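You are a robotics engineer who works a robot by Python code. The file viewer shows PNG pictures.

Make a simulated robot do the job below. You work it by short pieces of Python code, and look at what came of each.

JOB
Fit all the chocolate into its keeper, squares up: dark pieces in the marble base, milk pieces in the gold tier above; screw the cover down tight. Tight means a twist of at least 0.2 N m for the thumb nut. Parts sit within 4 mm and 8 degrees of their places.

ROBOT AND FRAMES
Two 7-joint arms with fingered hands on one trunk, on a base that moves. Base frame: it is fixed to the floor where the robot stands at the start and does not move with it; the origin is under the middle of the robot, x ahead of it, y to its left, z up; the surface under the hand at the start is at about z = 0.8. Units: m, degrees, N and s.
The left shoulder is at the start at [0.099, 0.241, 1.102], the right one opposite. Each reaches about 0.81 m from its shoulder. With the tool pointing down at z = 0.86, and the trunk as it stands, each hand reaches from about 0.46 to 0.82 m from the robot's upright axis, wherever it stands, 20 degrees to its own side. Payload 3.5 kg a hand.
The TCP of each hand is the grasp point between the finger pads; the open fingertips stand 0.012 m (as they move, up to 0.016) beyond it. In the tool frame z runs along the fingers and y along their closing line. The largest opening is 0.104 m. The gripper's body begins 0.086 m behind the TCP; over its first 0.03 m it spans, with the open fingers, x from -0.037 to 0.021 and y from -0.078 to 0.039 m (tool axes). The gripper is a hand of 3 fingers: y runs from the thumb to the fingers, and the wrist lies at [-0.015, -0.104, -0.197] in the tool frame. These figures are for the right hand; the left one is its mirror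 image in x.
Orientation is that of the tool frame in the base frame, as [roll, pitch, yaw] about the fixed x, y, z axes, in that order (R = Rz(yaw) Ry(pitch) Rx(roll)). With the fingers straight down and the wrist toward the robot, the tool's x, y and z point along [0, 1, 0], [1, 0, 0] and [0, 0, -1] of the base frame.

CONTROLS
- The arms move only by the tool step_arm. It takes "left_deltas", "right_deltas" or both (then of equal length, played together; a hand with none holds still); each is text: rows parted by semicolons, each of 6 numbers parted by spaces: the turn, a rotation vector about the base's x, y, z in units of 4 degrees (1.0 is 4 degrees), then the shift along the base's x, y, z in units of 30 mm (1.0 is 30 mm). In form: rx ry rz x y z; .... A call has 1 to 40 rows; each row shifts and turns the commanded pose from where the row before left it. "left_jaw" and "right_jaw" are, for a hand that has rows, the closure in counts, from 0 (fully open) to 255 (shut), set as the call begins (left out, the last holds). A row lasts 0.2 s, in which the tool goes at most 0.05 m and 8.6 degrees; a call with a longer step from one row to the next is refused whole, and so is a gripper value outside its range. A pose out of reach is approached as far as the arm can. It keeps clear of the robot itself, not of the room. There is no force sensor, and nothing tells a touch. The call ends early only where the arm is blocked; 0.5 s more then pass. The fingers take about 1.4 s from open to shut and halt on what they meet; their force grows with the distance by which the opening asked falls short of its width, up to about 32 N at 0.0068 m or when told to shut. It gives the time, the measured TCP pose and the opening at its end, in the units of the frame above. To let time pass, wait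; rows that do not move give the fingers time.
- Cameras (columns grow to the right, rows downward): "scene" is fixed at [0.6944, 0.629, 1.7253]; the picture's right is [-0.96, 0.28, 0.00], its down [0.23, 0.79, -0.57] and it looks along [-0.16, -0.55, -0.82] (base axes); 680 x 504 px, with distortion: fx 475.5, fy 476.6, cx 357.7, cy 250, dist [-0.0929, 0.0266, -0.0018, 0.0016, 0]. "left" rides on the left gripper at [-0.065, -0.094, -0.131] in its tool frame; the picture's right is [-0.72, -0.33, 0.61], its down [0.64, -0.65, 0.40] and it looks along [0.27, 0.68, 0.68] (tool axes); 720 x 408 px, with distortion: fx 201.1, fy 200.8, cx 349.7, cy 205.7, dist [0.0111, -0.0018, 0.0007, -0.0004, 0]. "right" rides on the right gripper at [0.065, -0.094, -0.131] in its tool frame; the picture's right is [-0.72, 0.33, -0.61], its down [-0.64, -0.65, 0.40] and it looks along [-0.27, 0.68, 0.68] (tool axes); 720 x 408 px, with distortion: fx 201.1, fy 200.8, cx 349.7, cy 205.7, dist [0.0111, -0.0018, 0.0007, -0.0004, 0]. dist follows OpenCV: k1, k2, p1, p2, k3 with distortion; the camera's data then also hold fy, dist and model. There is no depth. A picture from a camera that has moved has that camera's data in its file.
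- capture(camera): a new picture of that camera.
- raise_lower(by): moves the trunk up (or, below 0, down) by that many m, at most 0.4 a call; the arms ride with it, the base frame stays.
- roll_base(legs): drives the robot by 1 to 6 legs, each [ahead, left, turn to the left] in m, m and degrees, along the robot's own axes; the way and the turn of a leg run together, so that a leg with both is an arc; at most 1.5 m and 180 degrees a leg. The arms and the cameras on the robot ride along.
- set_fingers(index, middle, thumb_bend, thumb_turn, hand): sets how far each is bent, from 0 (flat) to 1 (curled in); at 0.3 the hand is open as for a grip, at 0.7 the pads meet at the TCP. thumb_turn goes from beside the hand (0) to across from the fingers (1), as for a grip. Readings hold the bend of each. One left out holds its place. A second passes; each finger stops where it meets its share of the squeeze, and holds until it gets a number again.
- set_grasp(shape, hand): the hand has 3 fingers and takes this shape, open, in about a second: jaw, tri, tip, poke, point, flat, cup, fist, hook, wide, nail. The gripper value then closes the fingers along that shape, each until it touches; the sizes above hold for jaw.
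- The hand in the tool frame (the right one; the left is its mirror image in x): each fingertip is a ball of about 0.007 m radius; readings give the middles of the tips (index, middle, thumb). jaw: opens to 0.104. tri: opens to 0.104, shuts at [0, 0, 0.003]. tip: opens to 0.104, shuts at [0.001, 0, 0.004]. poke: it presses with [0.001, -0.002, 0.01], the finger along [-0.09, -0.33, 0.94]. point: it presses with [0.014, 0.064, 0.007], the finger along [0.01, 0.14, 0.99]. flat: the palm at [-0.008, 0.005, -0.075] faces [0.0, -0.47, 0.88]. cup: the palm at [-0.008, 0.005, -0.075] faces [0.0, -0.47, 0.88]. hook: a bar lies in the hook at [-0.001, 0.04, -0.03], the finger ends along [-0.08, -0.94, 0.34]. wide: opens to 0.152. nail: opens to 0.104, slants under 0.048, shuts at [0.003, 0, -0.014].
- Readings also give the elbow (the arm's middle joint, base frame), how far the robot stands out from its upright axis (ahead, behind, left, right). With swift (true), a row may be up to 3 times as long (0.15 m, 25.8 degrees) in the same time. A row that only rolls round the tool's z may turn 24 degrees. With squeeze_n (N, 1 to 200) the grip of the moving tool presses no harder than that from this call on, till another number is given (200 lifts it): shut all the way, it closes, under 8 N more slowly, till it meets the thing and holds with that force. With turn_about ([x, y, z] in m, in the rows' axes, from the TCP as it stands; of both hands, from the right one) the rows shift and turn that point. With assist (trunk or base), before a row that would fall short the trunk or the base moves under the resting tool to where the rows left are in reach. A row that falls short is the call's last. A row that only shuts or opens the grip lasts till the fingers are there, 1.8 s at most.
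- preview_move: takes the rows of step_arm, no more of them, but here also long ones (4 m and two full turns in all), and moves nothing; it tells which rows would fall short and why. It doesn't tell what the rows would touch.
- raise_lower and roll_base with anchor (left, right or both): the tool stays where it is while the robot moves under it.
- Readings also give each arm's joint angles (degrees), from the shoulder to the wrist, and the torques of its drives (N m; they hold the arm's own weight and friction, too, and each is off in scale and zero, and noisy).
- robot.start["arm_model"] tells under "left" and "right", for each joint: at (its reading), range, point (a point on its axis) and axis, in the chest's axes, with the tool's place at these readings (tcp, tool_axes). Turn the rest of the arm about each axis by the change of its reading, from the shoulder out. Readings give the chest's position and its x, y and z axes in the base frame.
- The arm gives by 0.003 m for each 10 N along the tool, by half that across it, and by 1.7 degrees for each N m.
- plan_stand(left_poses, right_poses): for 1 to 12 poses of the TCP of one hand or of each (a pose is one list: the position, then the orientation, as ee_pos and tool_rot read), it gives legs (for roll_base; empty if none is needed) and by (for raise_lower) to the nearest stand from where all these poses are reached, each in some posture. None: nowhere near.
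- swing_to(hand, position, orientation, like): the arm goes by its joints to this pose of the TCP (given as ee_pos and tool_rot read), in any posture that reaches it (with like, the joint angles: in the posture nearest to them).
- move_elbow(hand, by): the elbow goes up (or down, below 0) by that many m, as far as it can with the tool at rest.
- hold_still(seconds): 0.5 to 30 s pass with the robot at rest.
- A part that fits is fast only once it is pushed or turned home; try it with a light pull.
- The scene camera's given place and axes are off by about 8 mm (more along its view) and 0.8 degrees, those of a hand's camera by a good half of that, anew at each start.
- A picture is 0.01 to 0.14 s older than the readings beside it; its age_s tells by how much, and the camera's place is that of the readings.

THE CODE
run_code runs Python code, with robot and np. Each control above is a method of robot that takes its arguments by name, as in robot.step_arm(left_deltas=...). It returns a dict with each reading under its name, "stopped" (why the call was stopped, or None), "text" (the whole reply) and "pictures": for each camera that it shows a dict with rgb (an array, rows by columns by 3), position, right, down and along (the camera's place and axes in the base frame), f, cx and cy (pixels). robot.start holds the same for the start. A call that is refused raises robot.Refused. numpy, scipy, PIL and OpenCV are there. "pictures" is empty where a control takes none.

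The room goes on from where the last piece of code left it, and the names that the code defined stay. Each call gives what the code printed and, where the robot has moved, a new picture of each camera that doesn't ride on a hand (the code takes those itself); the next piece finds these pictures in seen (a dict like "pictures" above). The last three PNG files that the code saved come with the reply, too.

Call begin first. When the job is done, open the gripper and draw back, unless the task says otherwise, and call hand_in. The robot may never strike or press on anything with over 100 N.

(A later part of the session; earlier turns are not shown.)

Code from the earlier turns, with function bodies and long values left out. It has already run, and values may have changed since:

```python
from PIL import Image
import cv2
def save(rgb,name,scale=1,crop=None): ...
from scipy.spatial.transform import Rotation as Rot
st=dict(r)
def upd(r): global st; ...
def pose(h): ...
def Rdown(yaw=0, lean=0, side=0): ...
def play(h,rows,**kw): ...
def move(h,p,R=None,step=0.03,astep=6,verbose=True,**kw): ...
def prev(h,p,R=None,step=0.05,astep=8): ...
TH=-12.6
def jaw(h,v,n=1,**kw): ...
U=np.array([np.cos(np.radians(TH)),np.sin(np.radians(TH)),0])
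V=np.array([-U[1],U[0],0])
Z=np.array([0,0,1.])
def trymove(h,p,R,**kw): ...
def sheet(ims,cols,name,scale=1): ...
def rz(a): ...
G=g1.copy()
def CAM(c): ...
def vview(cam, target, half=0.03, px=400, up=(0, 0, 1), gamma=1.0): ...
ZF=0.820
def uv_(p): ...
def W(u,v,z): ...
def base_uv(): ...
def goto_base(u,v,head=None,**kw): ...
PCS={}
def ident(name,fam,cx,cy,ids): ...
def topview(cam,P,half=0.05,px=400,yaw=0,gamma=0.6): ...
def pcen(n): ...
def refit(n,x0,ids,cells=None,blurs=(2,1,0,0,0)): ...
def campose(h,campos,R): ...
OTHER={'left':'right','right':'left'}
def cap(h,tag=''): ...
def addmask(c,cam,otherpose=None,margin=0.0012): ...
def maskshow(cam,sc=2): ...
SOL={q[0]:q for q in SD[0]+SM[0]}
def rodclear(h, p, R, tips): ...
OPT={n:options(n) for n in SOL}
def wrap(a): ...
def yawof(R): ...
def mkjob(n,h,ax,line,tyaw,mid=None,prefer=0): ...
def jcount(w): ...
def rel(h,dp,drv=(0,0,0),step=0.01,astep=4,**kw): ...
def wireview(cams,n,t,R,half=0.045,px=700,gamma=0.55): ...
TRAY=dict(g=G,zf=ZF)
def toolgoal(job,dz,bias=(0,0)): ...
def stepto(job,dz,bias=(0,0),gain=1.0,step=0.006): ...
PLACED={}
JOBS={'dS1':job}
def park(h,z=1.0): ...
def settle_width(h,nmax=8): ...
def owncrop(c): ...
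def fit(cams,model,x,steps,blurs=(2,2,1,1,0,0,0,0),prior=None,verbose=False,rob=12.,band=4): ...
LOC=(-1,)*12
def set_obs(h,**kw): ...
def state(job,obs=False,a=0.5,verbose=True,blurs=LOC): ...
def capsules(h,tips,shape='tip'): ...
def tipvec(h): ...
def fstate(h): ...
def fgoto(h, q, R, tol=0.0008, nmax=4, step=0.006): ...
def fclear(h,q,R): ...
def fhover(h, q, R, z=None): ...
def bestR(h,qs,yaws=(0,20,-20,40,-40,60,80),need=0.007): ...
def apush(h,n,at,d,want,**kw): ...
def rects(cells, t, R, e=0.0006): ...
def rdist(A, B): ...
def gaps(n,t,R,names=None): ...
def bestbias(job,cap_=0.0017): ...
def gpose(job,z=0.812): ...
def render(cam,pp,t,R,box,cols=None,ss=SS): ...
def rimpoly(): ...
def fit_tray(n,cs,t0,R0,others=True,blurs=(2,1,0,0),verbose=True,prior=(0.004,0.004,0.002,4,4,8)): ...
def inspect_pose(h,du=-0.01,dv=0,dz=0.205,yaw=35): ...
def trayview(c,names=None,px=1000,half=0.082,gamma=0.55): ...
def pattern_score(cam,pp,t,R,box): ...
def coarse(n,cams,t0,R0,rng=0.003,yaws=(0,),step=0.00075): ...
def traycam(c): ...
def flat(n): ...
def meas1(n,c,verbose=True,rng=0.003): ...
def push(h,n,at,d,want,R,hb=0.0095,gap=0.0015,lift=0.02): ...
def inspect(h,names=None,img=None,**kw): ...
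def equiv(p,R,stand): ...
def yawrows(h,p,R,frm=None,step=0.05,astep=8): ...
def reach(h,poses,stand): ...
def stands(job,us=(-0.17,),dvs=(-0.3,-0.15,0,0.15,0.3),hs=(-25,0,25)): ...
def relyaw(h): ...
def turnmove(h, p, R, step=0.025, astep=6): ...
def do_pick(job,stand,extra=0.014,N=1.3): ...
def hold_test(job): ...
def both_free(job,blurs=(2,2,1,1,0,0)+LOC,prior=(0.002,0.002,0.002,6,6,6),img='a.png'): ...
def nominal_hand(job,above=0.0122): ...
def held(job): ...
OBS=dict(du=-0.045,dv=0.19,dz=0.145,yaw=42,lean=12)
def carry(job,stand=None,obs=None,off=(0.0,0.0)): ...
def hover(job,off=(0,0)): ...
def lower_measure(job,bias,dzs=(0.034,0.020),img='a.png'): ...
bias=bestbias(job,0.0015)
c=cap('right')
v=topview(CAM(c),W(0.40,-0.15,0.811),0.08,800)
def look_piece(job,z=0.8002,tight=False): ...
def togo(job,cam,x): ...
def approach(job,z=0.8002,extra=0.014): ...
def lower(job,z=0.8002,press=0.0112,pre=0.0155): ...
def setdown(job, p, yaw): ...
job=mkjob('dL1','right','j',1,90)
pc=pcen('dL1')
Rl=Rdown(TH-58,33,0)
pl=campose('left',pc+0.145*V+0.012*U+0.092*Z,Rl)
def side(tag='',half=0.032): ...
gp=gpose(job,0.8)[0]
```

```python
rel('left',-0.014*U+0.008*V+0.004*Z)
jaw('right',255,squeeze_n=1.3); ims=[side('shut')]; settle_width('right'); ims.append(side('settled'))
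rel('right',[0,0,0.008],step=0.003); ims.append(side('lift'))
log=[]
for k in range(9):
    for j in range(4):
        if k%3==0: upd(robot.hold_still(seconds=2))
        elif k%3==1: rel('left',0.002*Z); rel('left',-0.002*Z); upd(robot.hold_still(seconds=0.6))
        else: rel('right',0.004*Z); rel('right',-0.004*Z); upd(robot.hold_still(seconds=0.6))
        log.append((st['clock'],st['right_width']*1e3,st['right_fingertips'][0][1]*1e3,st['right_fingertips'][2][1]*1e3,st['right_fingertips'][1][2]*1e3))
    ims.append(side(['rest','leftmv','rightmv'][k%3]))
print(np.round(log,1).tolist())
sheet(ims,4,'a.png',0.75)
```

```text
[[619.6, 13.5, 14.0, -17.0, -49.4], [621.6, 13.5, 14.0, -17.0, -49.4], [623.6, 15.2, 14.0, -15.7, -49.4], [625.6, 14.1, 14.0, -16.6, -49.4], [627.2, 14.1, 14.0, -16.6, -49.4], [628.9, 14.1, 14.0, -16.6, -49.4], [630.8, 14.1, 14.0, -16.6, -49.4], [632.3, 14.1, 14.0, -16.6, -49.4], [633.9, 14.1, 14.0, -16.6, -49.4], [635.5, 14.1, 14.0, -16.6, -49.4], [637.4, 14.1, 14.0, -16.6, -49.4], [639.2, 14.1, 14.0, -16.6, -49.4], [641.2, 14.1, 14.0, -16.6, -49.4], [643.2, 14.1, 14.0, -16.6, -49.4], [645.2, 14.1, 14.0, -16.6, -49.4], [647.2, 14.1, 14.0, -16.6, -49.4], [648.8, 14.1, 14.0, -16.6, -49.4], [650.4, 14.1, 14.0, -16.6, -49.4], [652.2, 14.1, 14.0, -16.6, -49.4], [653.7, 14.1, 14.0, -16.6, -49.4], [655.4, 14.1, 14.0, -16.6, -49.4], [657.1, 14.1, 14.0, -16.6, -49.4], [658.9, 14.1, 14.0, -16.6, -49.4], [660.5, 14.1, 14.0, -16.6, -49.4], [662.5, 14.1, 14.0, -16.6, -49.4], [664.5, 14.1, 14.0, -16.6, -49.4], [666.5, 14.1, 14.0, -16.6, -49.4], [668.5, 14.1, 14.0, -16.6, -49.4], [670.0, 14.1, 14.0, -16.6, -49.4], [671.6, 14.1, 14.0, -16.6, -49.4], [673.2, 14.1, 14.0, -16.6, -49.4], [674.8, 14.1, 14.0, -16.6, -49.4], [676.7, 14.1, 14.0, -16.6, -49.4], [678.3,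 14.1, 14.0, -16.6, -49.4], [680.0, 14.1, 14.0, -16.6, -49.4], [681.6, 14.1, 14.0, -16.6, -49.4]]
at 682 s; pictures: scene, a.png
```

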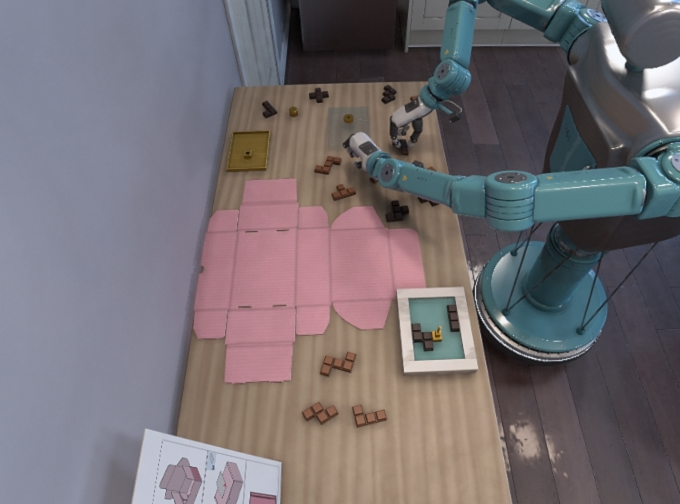

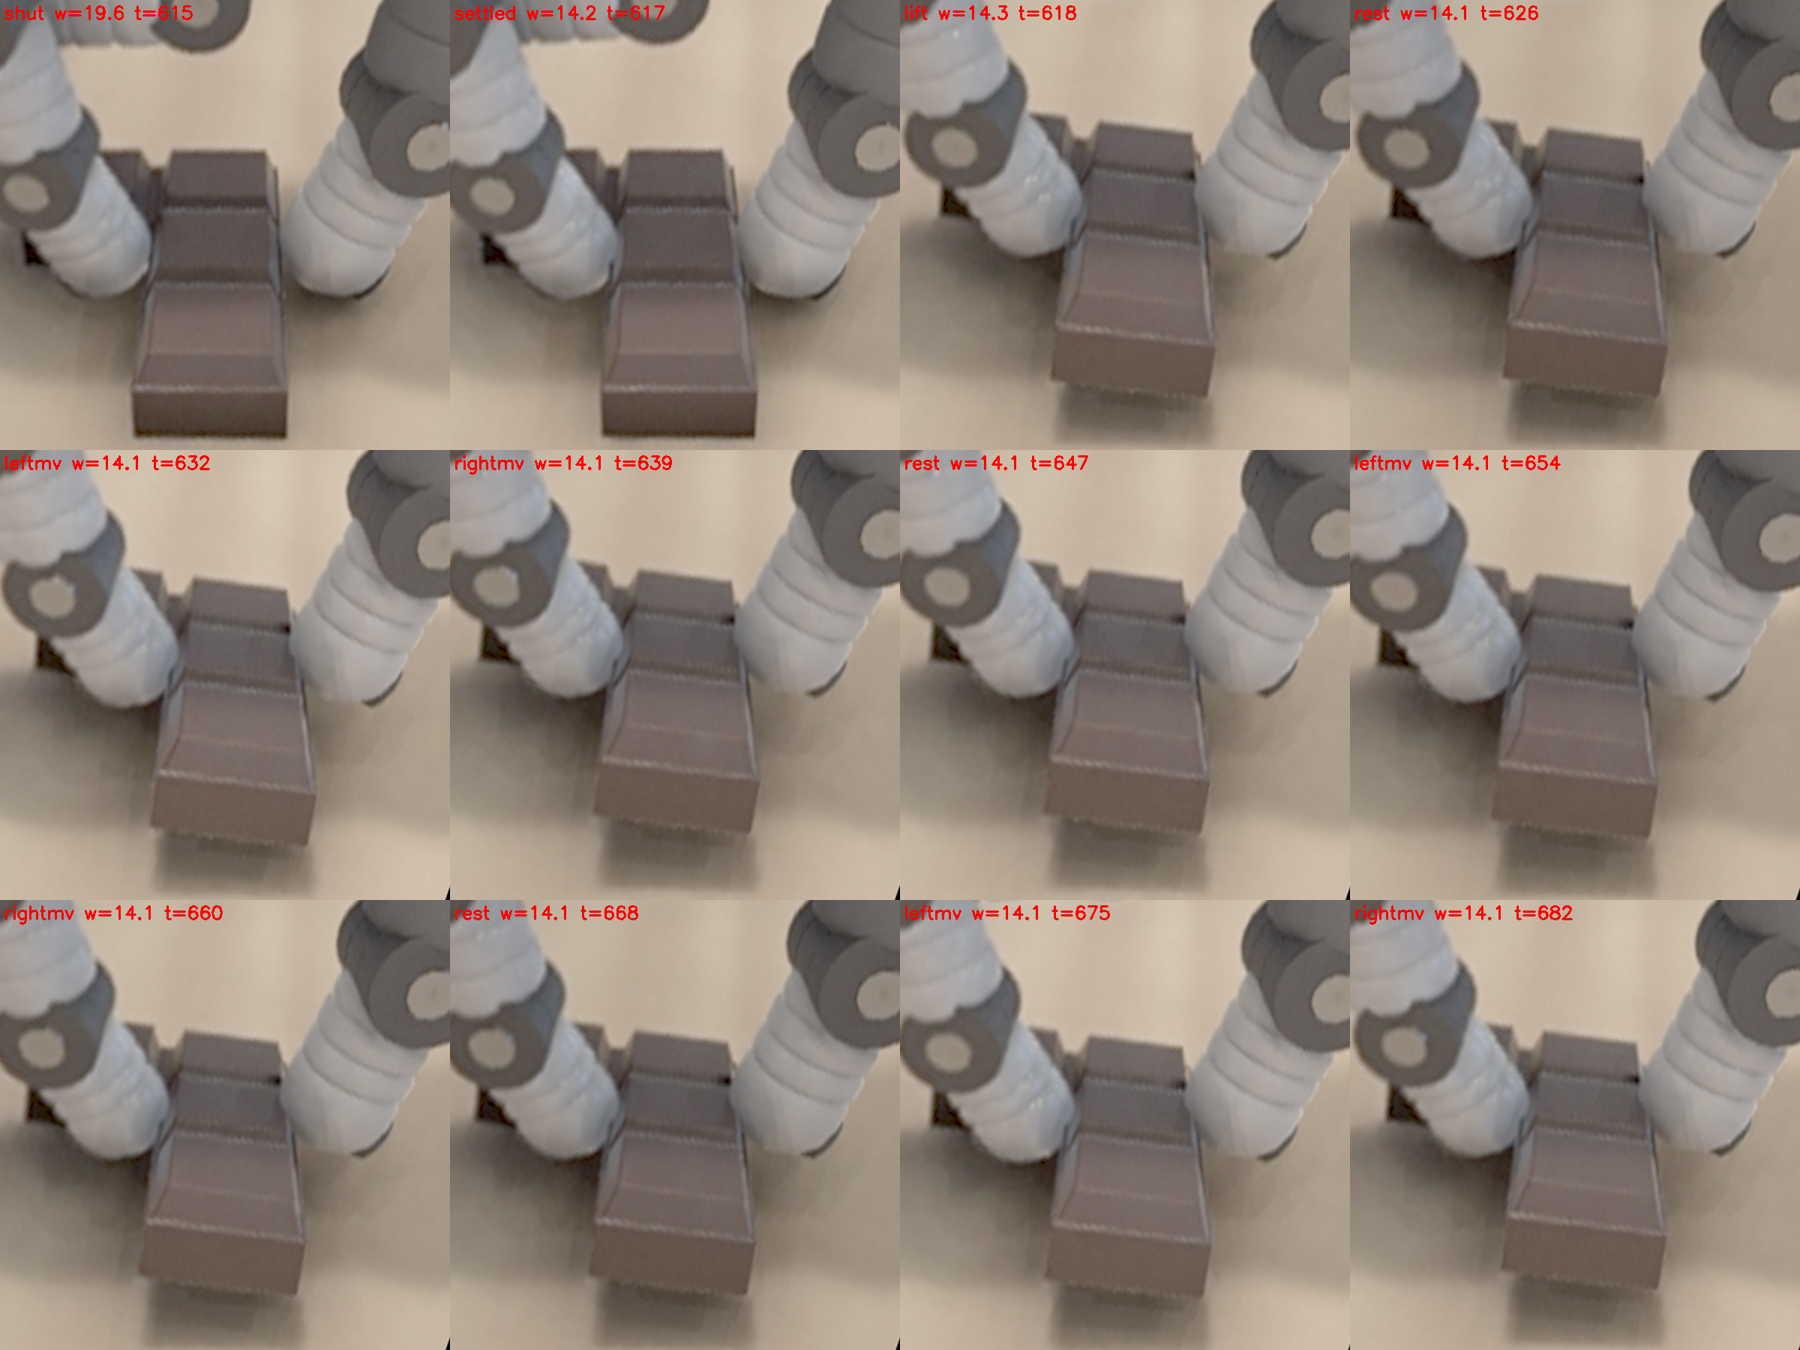

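```python
rel('right',[0,0,-0.006],step=0.003); jaw('right',jcount(0.030)); rel('right',[0,0,0.02],step=0.005)
rel('left',0.012*V+0.01*Z)
job['shape']='nail'; job['tipoff']=(0.0027,0)
approach(job,extra=0.012); print(st['right_fingertips'],st['right_width'])
gp=gpose(job,0.8)[0]
lower(job,press=-0.002,pre=0.002); ims=[side('-2',0.04)]; print(st['right_joint torques'],st['right_fingertips'])
for k in range(3):
    rel('right',[0,0,-0.0015]); ims.append(side('down',0.04)); print(st['right_ee_pos'],st['right_joint torques'],st['right_fingertips'])
sheet(ims,4,'a.png',0.75)
```

```text
piece [ 0.3087 -0.2604  0.8007 76.6174] spread [1.3 0.8 0.8 0. ] rms 3.7
[[0.0014, 0.0235, -0.0139], [-0.0085, -0.0043, -0.048], [0.0022, -0.0231, -0.0147]] 0.0303
down: above -2.3 xy [ 0.6 -1.2] w 30.3
[10.71, -0.28, 6.48, -0.63, -0.58, -0.19, 0.16] [[0.0014, 0.0235, -0.0139], [-0.0085, -0.0043, -0.048], [0.0022, -0.0231, -0.0147]]
[0.3112, -0.2466, 0.7966] [10.67, -0.61, 6.52, -0.72, -0.58, -0.22, 0.1] [[0.0014, 0.0235, -0.0139], [-0.0085, -0.0043, -0.048], [0.0022, -0.0231, -0.0147]]
[0.3109, -0.2471, 0.795] [10.51, -0.36, 6.28, -0.46, -0.54, -0.22, 0.14] [[0.0014, 0.0235, -0.0139], [-0.0085, -0.0043, -0.048], [0.0022, -0.0231, -0.0147]]
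[0.3121, -0.2464, 0.7945] [10.68, -0.19, 6.62, -0.44, -0.51, -0.22, 0.13] [[0.0014, 0.0235, -0.0139], [-0.0085, -0.0043, -0.048], [0.0022, -0.0231, -0.0147]]
at 698 s; pictures: scene, a.png
```

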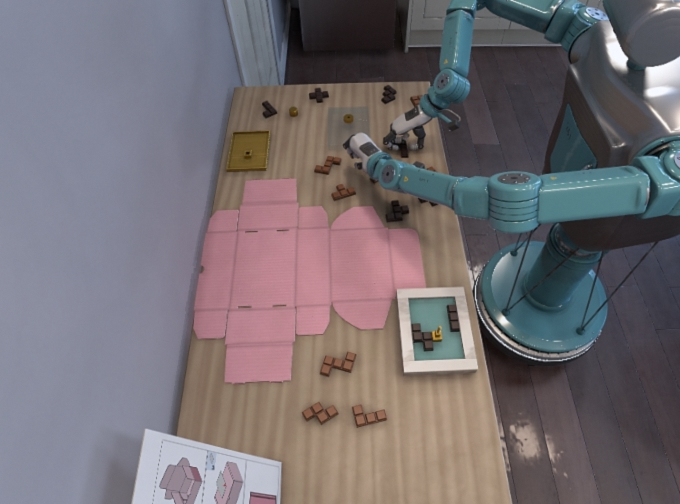

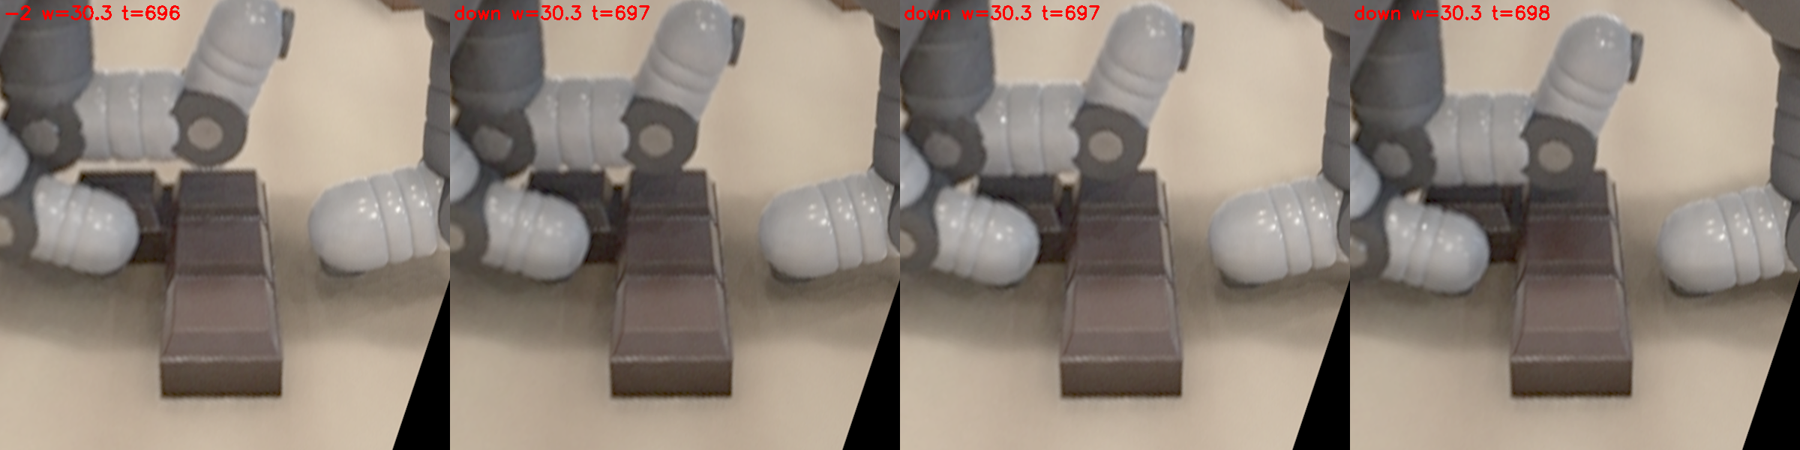

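```python
ims=[]
for k in range(2):
    rel('right',[0,0,-0.0012]); print(st['right_ee_pos'],st['right_joint torques'],st['right_fingertips'])
ims.append(side('down'))
jaw('right',255,squeeze_n=5); ims.append(side('shut')); settle_width('right'); ims.append(side('settled')); print(st['right_fingertips'])
rel('right',[0,0,0.009],step=0.008); ims.append(side('lift')); print(st['right_fingertips'])
for k in range(4):
    for j in range(3):
        rel('right',0.004*Z); rel('right',-0.004*Z); upd(robot.hold_still(seconds=0.6))
    ims.append(side('hold'))
sheet(ims,4,'a.png',0.75)
```

```text
[0.3108, -0.2479, 0.7935] [9.59, 0.03, 5.78, -0.71, -0.4, -0.36, 0.06] [[0.0022, 0.0217, -0.014], [-0.0085, -0.0043, -0.048], [0.0022, -0.0231, -0.0147]]
[0.3132, -0.2481, 0.7929] [8.87, -0.14, 5.53, -0.15, -0.28, -0.12, 0.12] [[0.0021, 0.0212, -0.0134], [-0.0085, -0.0043, -0.048], [0.0022, -0.0231, -0.0147]]
[[0.0026, 0.0142, -0.0145], [-0.0091, -0.004, -0.0567], [0.0025, -0.0153, -0.0154]]
[[0.0026, 0.0142, -0.0145], [-0.0091, -0.004, -0.0567], [0.0025, -0.0153, -0.0154]]
at 723 s; pictures: scene, a.png
```

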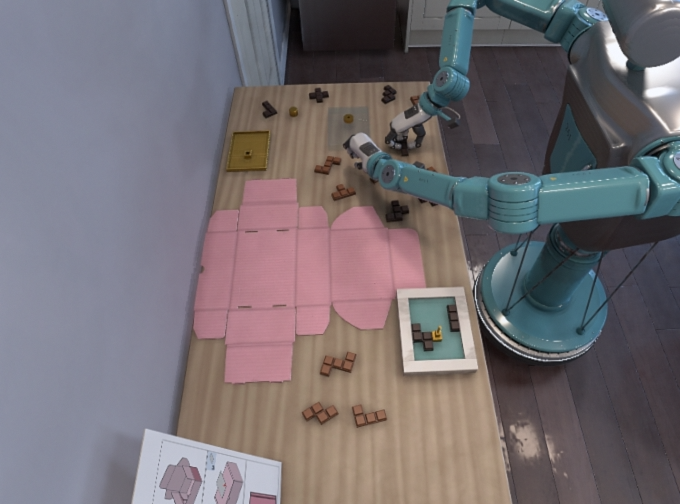

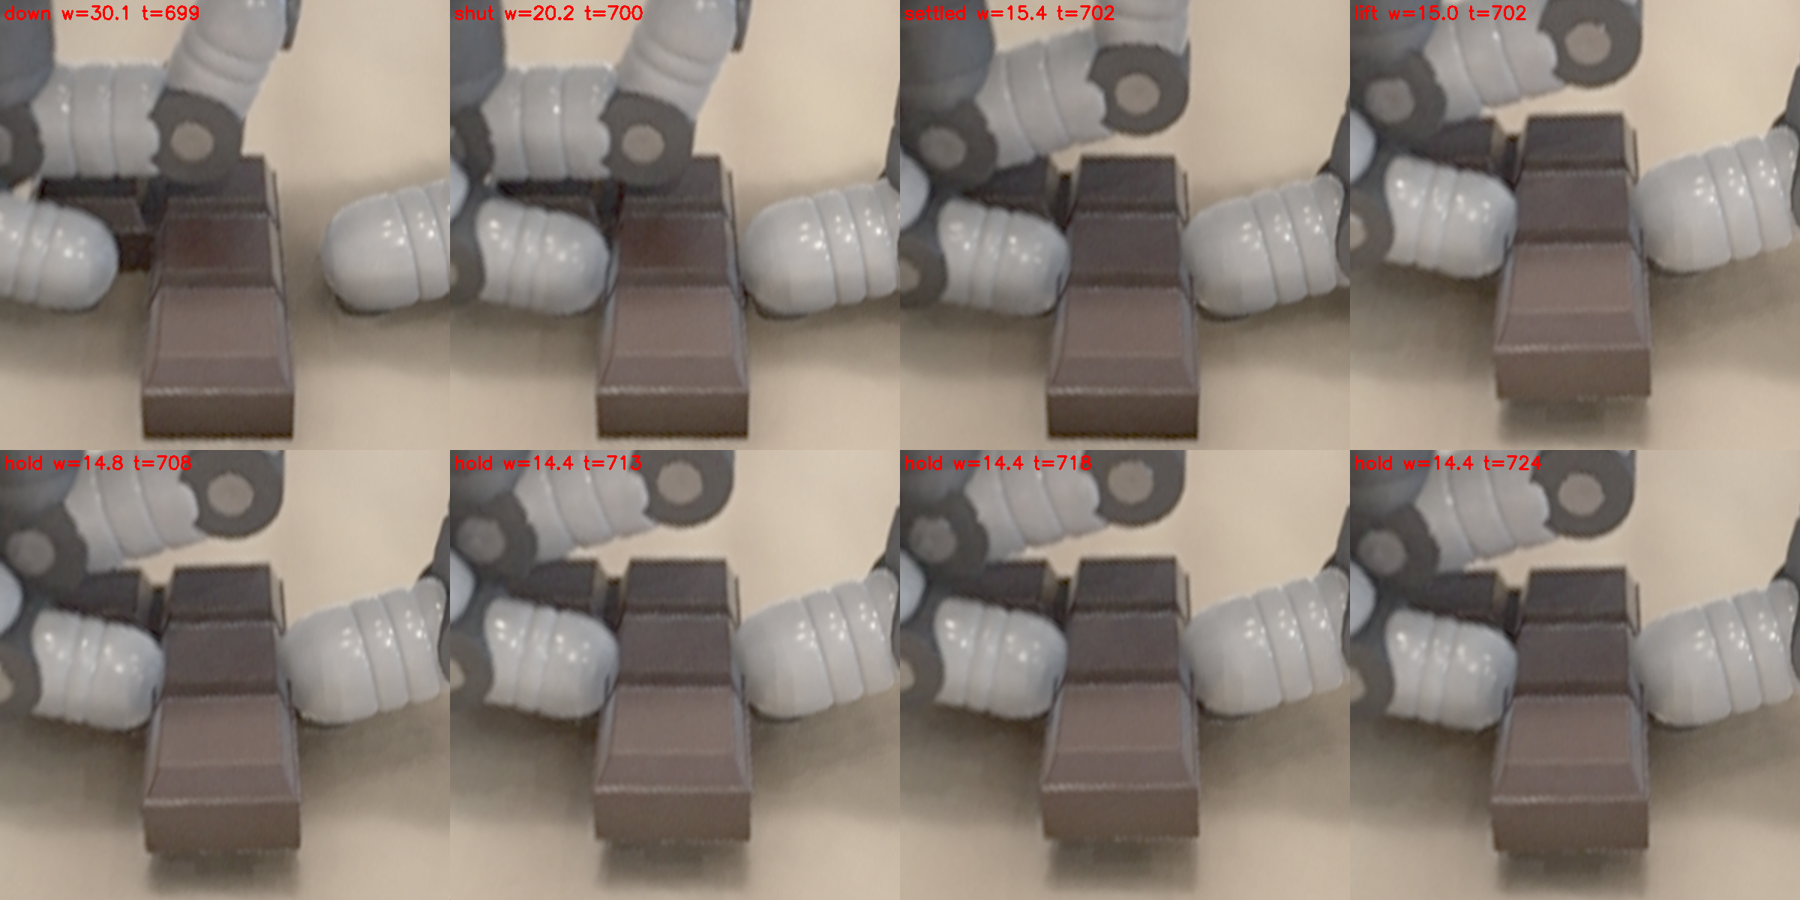

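```python
def shake(h,n=3,a=0.012):
    rows=[]
    for k in range(n): rows+=[np.r_[0,0,0,0,0,a/0.03],np.r_[0,0,0,0,0,-a/0.03]]
    for k in range(n): rows+=[np.r_[0,0,1.5,V*0.6],np.r_[0,0,-1.5,-V*0.6]]
    play(h,rows)
def nailtrial(zc,N,tag):
    rel('right',[0,0,0.003]); rel('right',[0,0,0.008]); 
    approach(job,extra=0.012); lower(job,press=zc,pre=zc+0.0025)
    jaw('right',255,squeeze_n=N); settle_width('right'); ims=[side(tag)]
    rel('right',[0,0,0.008],step=0.004); ims.append(side('lift'))
    for k in range(2):
        shake('right'); upd(robot.hold_still(seconds=6)); ims.append(side('shaken'))
    rel('right',[0,0,-0.007],step=0.003); jaw('right',jcount(0.030)); upd(robot.hold_still(seconds=0.5))
    return ims
shake('right'); ims=[side('shaken')]; shake('right'); ims.append(side('shaken'))
rel('right',[0,0,-0.006],step=0.003); ims.append(side('down')); jaw('right',jcount(0.030)); upd(robot.hold_still(seconds=0.5)); ims.append(side('open'))
ims+=nailtrial(-0.002,5,'+4 5N')
sheet(ims,4,'a.png',0.75)
```

```text
right at [ 0.3158 -0.2456  0.8835] err mm [ 3.4 -0.7 -0.7] deg [0.05 0.19 0.08]
piece [ 0.3076 -0.2608  0.8006 76.1542] spread [0.9 0.8 0.2 0.1] rms 3.9
down: above -1.8 xy [-1.   0.2] w 30.6
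at 764 s; pictures: scene, a.png
```

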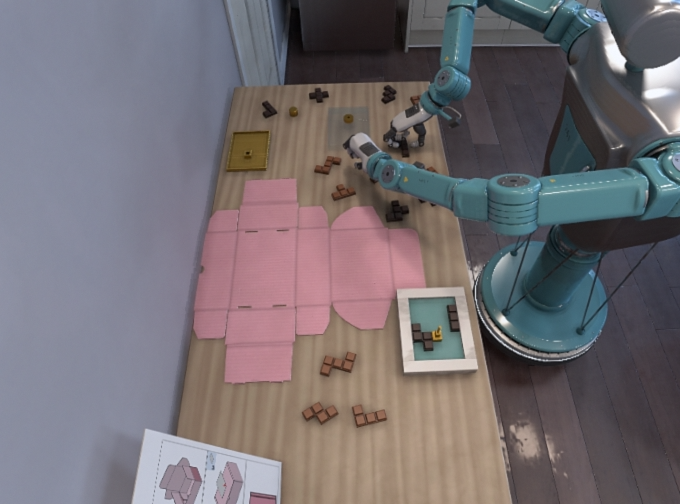

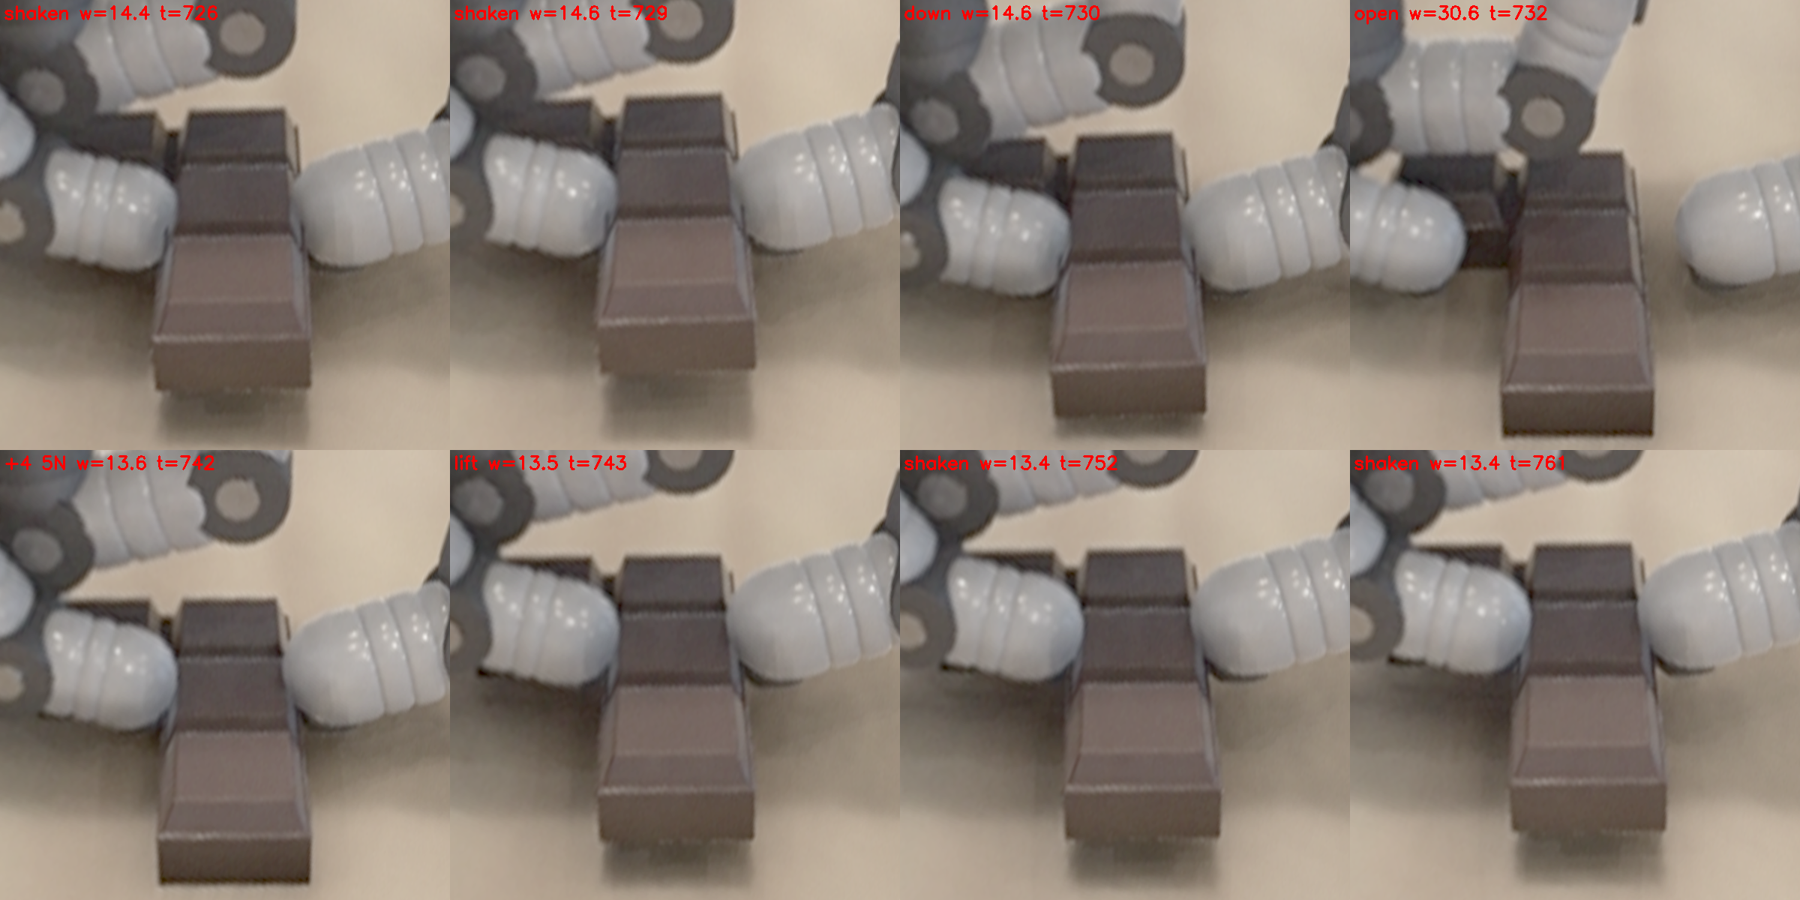

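```python
_caps2=capsules
def capsules(h,tips,shape='tip'):
    sg=1 if h=='right' else -1
    T=np.array(tips,float)*[sg,1,1]; ix,md,th=T; A=np.array
    if not(ix[2]<-0.008 and th[0]<0.02): return _caps2(h,tips)
    dy=ix[1]-0.015; d=A([ix[0]+0.001,ix[1]+0.020,-0.0145]); p=A([0.007,0.050+0.7*dy,-0.035-0.15*dy]); m=A([0.013,0.031,-0.075]); a=A([-0.010,0.002,-0.034]); b=A([-0.011,0.028,-0.033])
    ip=A([th[0],th[1]-0.0245,-0.018]); mc=A([0.002,-0.043+0.6*(th[1]+0.016),-0.047]); bs=A([0.002,-0.035,-0.075])
    C=[(ix,d,0.0078),(d,p,0.0088),(p,m,0.0098),(md,a,0.0075),(a,b,0.0085),(b,A([-0.011,0.03,-0.075]),0.0098),
       (th,ip,0.0084),(ip,mc,0.010),(mc+[0,0.002,-0.006],bs,0.013),(bs+[0,0,0.005],bs+[0,-0.005,-0.02],0.018),
       (A([0,0.02,-0.09]),A([-0.005,-0.05,-0.13]),0.024),(A([-0.01,-0.06,-0.145]),A([-0.015,-0.104,-0.197]),0.04)]
    return [(a*[sg,1,1],b*[sg,1,1],r) for a,b,r in C]
def ntips(h,w):
    sg=1 if h=='right' else -1
    return np.array([[0.0025*sg,w/2+0.0055,-0.014],[-0.009*sg,-0.004,-0.047],[0.0025*sg,-w/2-0.006,-0.015]])
def blockclear(h,p,R,tips,zf):
    best=9; lo=np.array([-0.009,0.011,zf]); hi=np.array([0.009,0.029,zf+0.0115])
    for a,b,r in capsules(h,tips):
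        P=(a+(b-a)*np.linspace(0,1,15)[:,None])@R.T+p
        best=min(best,np.linalg.norm(P-np.clip(P,lo,hi),axis=1).min()-r)
    return best
def nclear(h,mid,yw,w,zf,dz=0.003):
    sg=1 if h=='right' else -1; R=Rdown(yw); p=np.r_[np.array(mid)*0.02,zf+dz-0.002]-R@[0.0027*sg,0,0]
    return min(min(rodclear(h,p,R,ntips(h,ww)),blockclear(h,p,R,ntips(h,ww),zf)) for ww in(w,w+0.009))
for n in sorted(SOL):
    if n in PLACED: continue
    print(n)
    for o in OPT[n]:
        if o['n']<=2 and o['off']<=23:
            zf=ZF if n[0]=='d' else 0.834; w=o['n']*0.02-0.002
            cl={'%s%d'%(h[0],yw):round(float(nclear(h,o['mid'],yw,w,zf))*1e3) for h,yw in([('right',0),('left',0)] if o['ax']==0 else [('right',90),('left',-90),('right',-90),('left',90)])}
            print('   ','ij'[o['ax']],'line',o['line'],'cells',o['n'],o['f'],'mid',o['mid'],'off %.0f'%o['off'],cl)
c1=cap('right'); c2=cap('left')
Image.fromarray(np.vstack([maskshow(addmask(c1,CAM(c1))),maskshow(addmask(c2,CAM(c2)))])).save('a.png')
```

```text
dF
    i line -3 cells 2 [(-3, -3), (0, -3)] mid [-1.5 -2.8] off 12 {'r0': 57, 'l0': 48}
    i line -2 cells 2 [(-2, -2), (1, -2)] mid [-0.5 -2.2] off 0 {'r0': 48, 'l0': 38}
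    i line -1 cells 1 [(-2, -1), (0, -1)] mid [-1.  -1.2] off 20 {'r0': 26, 'l0': 18}
    j line -2 cells 1 [(-2, -4), (-2, -2)] mid [-1.8 -3. ] off 16 {'r90': 33, 'l-90': 29, 'r-90': 29, 'l90': 29}
    j line 0 cells 1 [(0, -3), (0, -1)] mid [-0.2 -2. ] off 16 {'r90': -2, 'l-90': 0, 'r-90': 0, 'l90': -6}
dL1
    i line -2 cells 1 [(1, -2), (3, -2)] mid [ 2.  -2.2] off 11 {'r0': 46, 'l0': 45}
    j line 0 cells 1 [(0, -4), (0, -2)] mid [ 0.2 -3. ] off 21 {'r90': 14, 'l-90': 18, 'r-90': 18, 'l90': 16}
    j line 1 cells 1 [(1, -4), (1, -2)] mid [ 1.2 -3. ] off 1 {'r90': 21, 'l-90': 22, 'r-90': 22, 'l90': 25}
    j line 2 cells 2 [(2, -4), (2, -1)] mid [ 1.8 -2.5] off 11 {'r90': 20, 'l-90': 19, 'r-90': 19, 'l90': 22}
dL2
    i line 2 cells 1 [(1, 2), (3, 2)] mid [2.  2.2] off 11 {'r0': 7, 'l0': 7}
    j line 0 cells 1 [(0, 2), (0, 4)] mid [0.2 3. ] off 21 {'r90': -11, 'l-90': -12, 'r-90': -9, 'l90': -12}
    j line 1 cells 1 [(1, 2), (1, 4)] mid [1.2 3. ] off 1 {'r90': 7, 'l-90': 5, 'r-90': 2, 'l90': 7}
    j line 2 cells 2 [(2, 1), (2, 4)] mid [1.8 2.5] off 11 {'r90': 19, 'l-90': 18, 'r-90': 10, 'l90': 19}
dS2
    i line 2 cells 2 [(-2, 2), (1, 2)] mid [-0.5  2.2] off 6 {'r0': 0, 'l0': 9}
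    i line 3 cells 2 [(-3, 3), (0, 3)] mid [-1.5  2.8] off 6 {'r0': 10, 'l0': 18}
    j line -2 cells 1 [(-2, 2), (-2, 4)] mid [-1.8  3. ] off 16 {'r90': 18, 'l-90': 12, 'r-90': 17, 'l90': 18}
    j line -1 cells 2 [(-1, 1), (-1, 4)] mid [-1.   2.5] off 0 {'r90': 3, 'l-90': -6, 'r-90': 3, 'l90': 4}
dW
    i line 0 cells 2 [(-2, 0), (1, 0)] mid [-0.5  0.2] off 12 {'r0': 2, 'l0': -8}
    i line 2 cells 1 [(-3, 2), (-1, 2)] mid [-2.   1.8] off 20 {'r0': -1, 'l0': -3}
    j line -2 cells 2 [(-2, 0), (-2, 3)] mid [-1.8  1.5] off 12 {'r90': 15, 'l-90': 11, 'r-90': 20, 'l90': 20}
    j line -1 cells 2 [(-1, -1), (-1, 2)] mid [-1.2  0.5] off 0 {'r90': 0, 'l-90': 3, 'r-90': 9, 'l90': 9}
dX
    i line -2 cells 1 [(0, -2), (2, -2)] mid [ 1.  -1.8] off 16 {'r0': 39, 'l0': 35}
    i line 0 cells 1 [(0, 0), (2, 0)] mid [ 1.  -0.2] off 16 {'r0': 7, 'l0': 7}
    j line 0 cells 1 [(0, -2), (0, 0)] mid [ 0.2 -1. ] off 16 {'r90': -12, 'l-90': -11, 'r-90': -12, 'l90': -9}
    j line 2 cells 1 [(2, -2), (2, 0)] mid [ 1.8 -1. ] off 16 {'r90': 17, 'l-90': 18, 'r-90': 18, 'l90': 12}
mI
    j line 0 cells 1 [(0, -4), (0, -2)] mid [ 0.2 -3. ] off 16 {'r90': 14, 'l-90': 18, 'r-90': 18, 'l90': 16}
    j line 1 cells 1 [(1, -4), (1, -2)] mid [ 1. -3.] off 0 {'r90': 19, 'l-90': 20, 'r-90': 20, 'l90': 23}
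    j line 2 cells 1 [(2, -4), (2, -2)] mid [ 1.8 -3. ] off 16 {'r90': 29, 'l-90': 29, 'r-90': 29, 'l90': 33}
mL
    i line 1 cells 1 [(-3, 1), (-1, 1)] mid [-2.   1.2] off 21 {'r0': -7, 'l0': -10}
    i line 2 cells 1 [(-3, 2), (-1, 2)] mid [-2.   2.2] off 1 {'r0': 3, 'l0': 6}
    i line 3 cells 2 [(-3, 3), (0, 3)] mid [-1.5  2.8] off 11 {'r0': 10, 'l0': 18}
    j line -1 cells 1 [(-1, 2), (-1, 4)] mid [-1.2  3. ] off 11 {'r90': 7, 'l-90': 3, 'r-90': 6, 'l90': 7}
mP
    i line -2 cells 2 [(0, -2), (3, -2)] mid [ 1.5 -1.8] off 12 {'r0': 39, 'l0': 39}
    i line -1 cells 2 [(0, -1), (3, -1)] mid [ 1.5 -1.2] off 0 {'r0': 27, 'l0': 27}
    i line 0 cells 1 [(1, 0), (3, 0)] mid [ 2.  -0.2] off 20 {'r0': 7, 'l0': 7}
    j line 1 cells 2 [(1, -3), (1, 0)] mid [ 1.2 -1.5] off 8 {'r90': 6, 'l-90': 7, 'r-90': 7, 'l90': 7}
mS1
    i line 0 cells 1 [(0, 0), (2, 0)] mid [1.  0.2] off 16 {'r0': 0, 'l0': 0}
    i line 2 cells 1 [(1, 2), (3, 2)] mid [2.  1.8] off 16 {'r0': 0, 'l0': 0}
    j line 1 cells 2 [(1, -1), (1, 2)] mid [1.2 0.5] off 6 {'r90': 9, 'l-90': 9, 'r-90': 5, 'l90': 0}
    j line 2 cells 2 [(2, 0), (2, 3)] mid [1.8 1.5] off 6 {'r90': 20, 'l-90': 20, 'r-90': 11, 'l90': 15}
mS2
    i line -3 cells 2 [(-3, -3), (0, -3)] mid [-1.5 -2.8] off 6 {'r0': 58, 'l0': 48}
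    i line -2 cells 2 [(-2, -2), (1, -2)] mid [-0.5 -2.2] off 6 {'r0': 48, 'l0': 38}
    j line -2 cells 1 [(-2, -4), (-2, -2)] mid [-1.8 -3. ] off 16 {'r90': 33, 'l-90': 29, 'r-90': 29, 'l90': 29}
    j line -1 cells 2 [(-1, -4), (-1, -1)] mid [-1.  -2.5] off 0 {'r90': 8, 'l-90': 5, 'r-90': 5, 'l90': 6}
    j line 0 cells 1 [(0, -3), (0, -1)] mid [-0.2 -2. ] off 16 {'r90': -2, 'l-90': 0, 'r-90': 0, 'l90': -5}
mT
    i line 2 cells 1 [(0, 2), (2, 2)] mid [1.  2.2] off 11 {'r0': 7, 'l0': 7}
    j line 0 cells 1 [(0, 2), (0, 4)] mid [0.2 3. ] off 16 {'r90': -9, 'l-90': -10, 'r-90': -7, 'l90': -9}
    j line 1 cells 2 [(1, 1), (1, 4)] mid [1.  2.5] off 0 {'r90': 4, 'l-90': 3, 'r-90': -6, 'l90': 3}
    j line 2 cells 1 [(2, 2), (2, 4)] mid [1.8 3. ] off 16 {'r90': 18, 'l-90': 18, 'r-90': 13, 'l90': 18}
mZ1
    i line -2 cells 1 [(-3, -2), (-1, -2)] mid [-2.  -1.8] off 16 {'r0': 37, 'l0': 31}
    i line 0 cells 1 [(-1, 0), (1, 0)] mid [ 0.  -0.2] off 16 {'r0': 9, 'l0': 0}
    j line -2 cells 2 [(-2, -3), (-2, 0)] mid [-1.8 -1.5] off 16 {'r90': 18, 'l-90': 18, 'r-90': 18, 'l90': 18}
    j line -1 cells 1 [(-1, -2), (-1, 0)] mid [-1. -1.] off 0 {'r90': 1, 'l-90': 3, 'r-90': 3, 'l90': 2}
mZ2
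    i line 0 cells 2 [(-3, 0), (0, 0)] mid [-1.5  0.2] off 16 {'r0': 0, 'l0': -10}
    i line 2 cells 2 [(-2, 2), (1, 2)] mid [-0.5  1.8] off 16 {'r0': -8, 'l0': 2}
    j line -2 cells 1 [(-2, -1), (-2, 1)] mid [-1.8  0. ] off 16 {'r90': 11, 'l-90': 19, 'r-90': 19, 'l90': 18}
at 764 s; pictures: a.png
```

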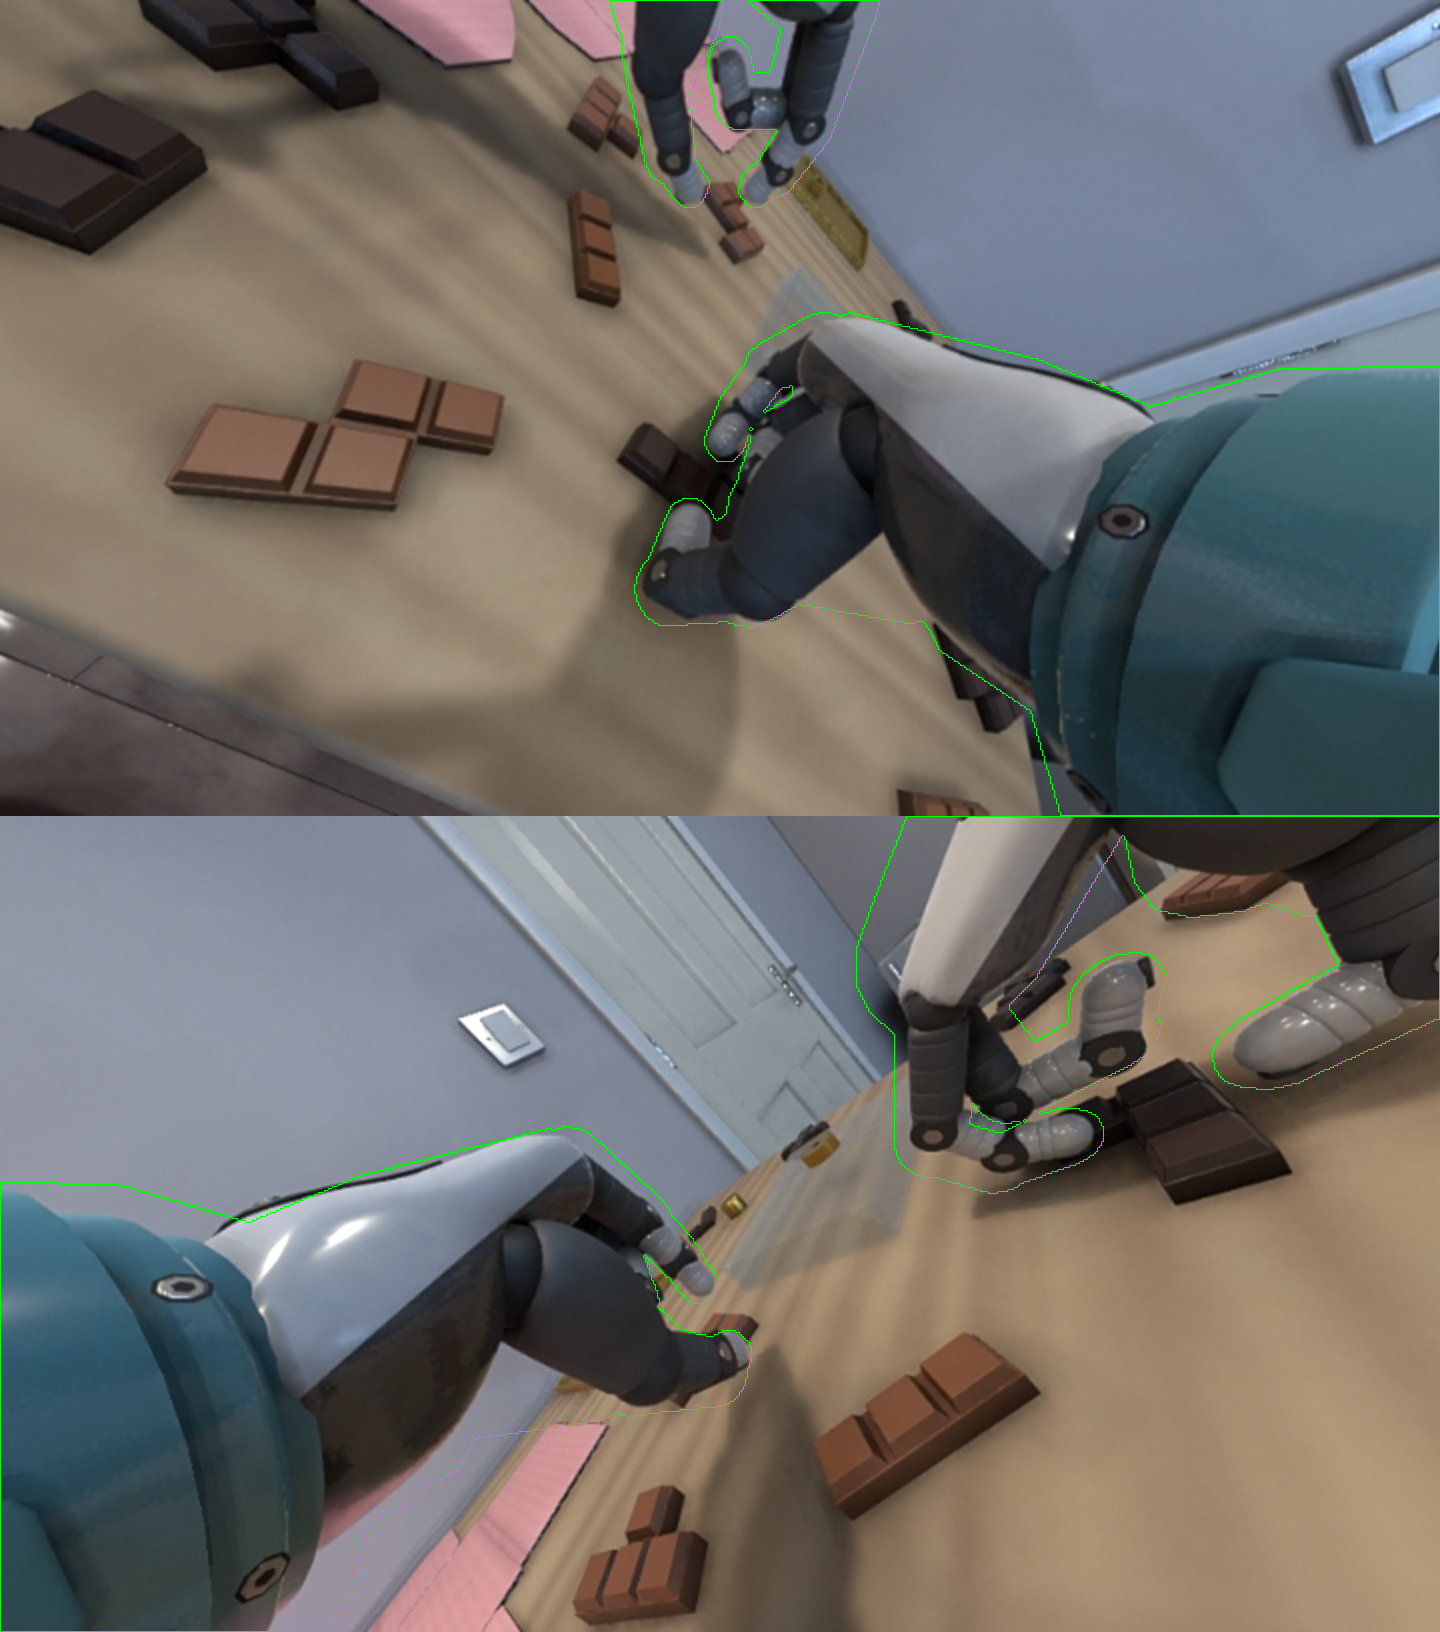

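```python
OBST={'cover':(np.array([0.4435,-0.358]),TH,(0.058,0.079),0.824),'nut':(np.array([0.575,-0.475]),0,(0.013,0.013),0.82),'tier':(np.array([0.724,-0.36]),TH,(0.054,0.074),0.812),'marble':(G[:2],G[3],(0.073,0.093),0.826)}
def tableclear(job,extra=0.011):
    h=job['h']; q=PCS[job['n']]['x']; Rg=Rdown(q[2]+job['gy']); pg=np.r_[q[:2],0.798]+rz(q[2])@job['gl']-Rg@np.r_[job['tipoff'],0]
    boxes={k:[v] for k,v in OBST.items()}
    for m in PCS:
        if m!=job['n'] and m not in PLACED:
            x=PCS[m]['x']; boxes[m]=[((np.r_[x[:2],0]+rz(x[2])@[i*0.02,j*0.02,0])[:2],x[2],(0.0094,0.0094),0.811) for i,j in PCS[m]['cells']]
    out={}
    for k,bs in boxes.items():
        d=9
        for c,yw,hf,zt in bs:
            for a,b,r in capsules(h,ntips(h,job['w']+extra)):
                P=(((a+(b-a)*np.linspace(0,1,12)[:,None])@Rg.T+pg)-np.r_[c,0])@rz(yw)
                d=min(d,np.linalg.norm(P-np.clip(P,[-hf[0],-hf[1],0],[hf[0],hf[1],zt]),axis=1).min()-r)
        if d<0.012: out[k]=round(float(d)*1e3,1)
    return out
def njob(n,h,ax,line,tyaw,mid=None,prefer=0):
    j=mkjob(n,h,ax,line,tyaw,mid,prefer); j['shape']='nail'; j['tipoff']=(0.0027*(1 if h=='right' else -1),0)
    o=[q for q in OPT[n] if q['ax']=='ij'.index(ax) and q['line']==line][0]; j['mid']=o['mid'] if mid is None else np.array(mid,float)
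    print(n,h,'pickyaw %.0f'%j['pickyaw'],'at',np.round(uv_(gpose(j)[0]),3),'near',tableclear(j),'rod %.0f'%(1e3*nclear(h,j['mid'],tyaw,j['w'],ZF if n[0]=='d' else 0.834)))
    return j
def npick(job,N=5,extra=0.011,press=-0.0022):
    h=job['h']; JOBS[job['n']]=job
    cl=tableclear(job,extra)
    if cl and min(cl.values())<2: raise RuntimeError('things in the way %s'%cl)
    approach(job,extra=extra); lower(job,press=press,pre=0.0005)
    jaw(h,255,squeeze_n=N); upd(robot.hold_still(seconds=0.8)); w=settle_width(h)
    rel(h,[0,0,0.008],step=0.004); w1=st[h+'_width']; job['c0']=cap(h,'inhand')
    shake(h,2,0.008); upd(robot.hold_still(seconds=3)); w2=st[h+'_width']; c=cap(h,'inhand')
    print('widths %.1f %.1f %.1f (piece %.1f)'%(w*1e3,w1*1e3,w2*1e3,job['w']*1e3+0.8)); held(job)
    sheet([owncrop(job['c0']),owncrop(c)],2,'hold.png',0.7)
rel('right',[0,0,0.03],step=0.008); rel('left',[0,0,0.08],step=0.02); park('left')
job=njob('dL1','right','j',1,90); npick(job)
bias=bestbias(job,0.0013)
carry(job,obs=dict(du=-0.10,dv=0.14,dz=0.15,yaw=22,lean=12))
lower_measure(job,bias); save(maskshow(job['cams'][1]),'b.png')
```

```text
dL1 right pickyaw -1 at [ 0.357 -0.171] near {} rod 21
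piece [ 0.3064 -0.2617  0.8006 76.9041] spread [0.7 1.2 0.1 0.2] rms 3.6
down: above -0.4 xy [-0.1  1.4] w 29.0
widths 13.0 12.8 13.1 (piece 18.8)
bias [-0.4  0.4] {'wall': np.float64(1.4)}
base [-0.1703  0.427 ] -13.2
  kept [-1.3 -0.2 33.8] [-0.   0.4  0.3]  seen [ 0.3 -1.7 33.9] [-0.2 -3.3  0.9] rms [4.5, 3.7] w 0.0121 loc 126 177
  kept [-0.6  0.2 20.1] [-0.2  0.  -0. ]  seen [-0.7  0.2 20.2] [ 1.   0.2 -0.1] rms [4.7, 3.5] w 0.0121 loc 122 152
at 802 s; pictures: scene, hold.png, a.png, b.png
```

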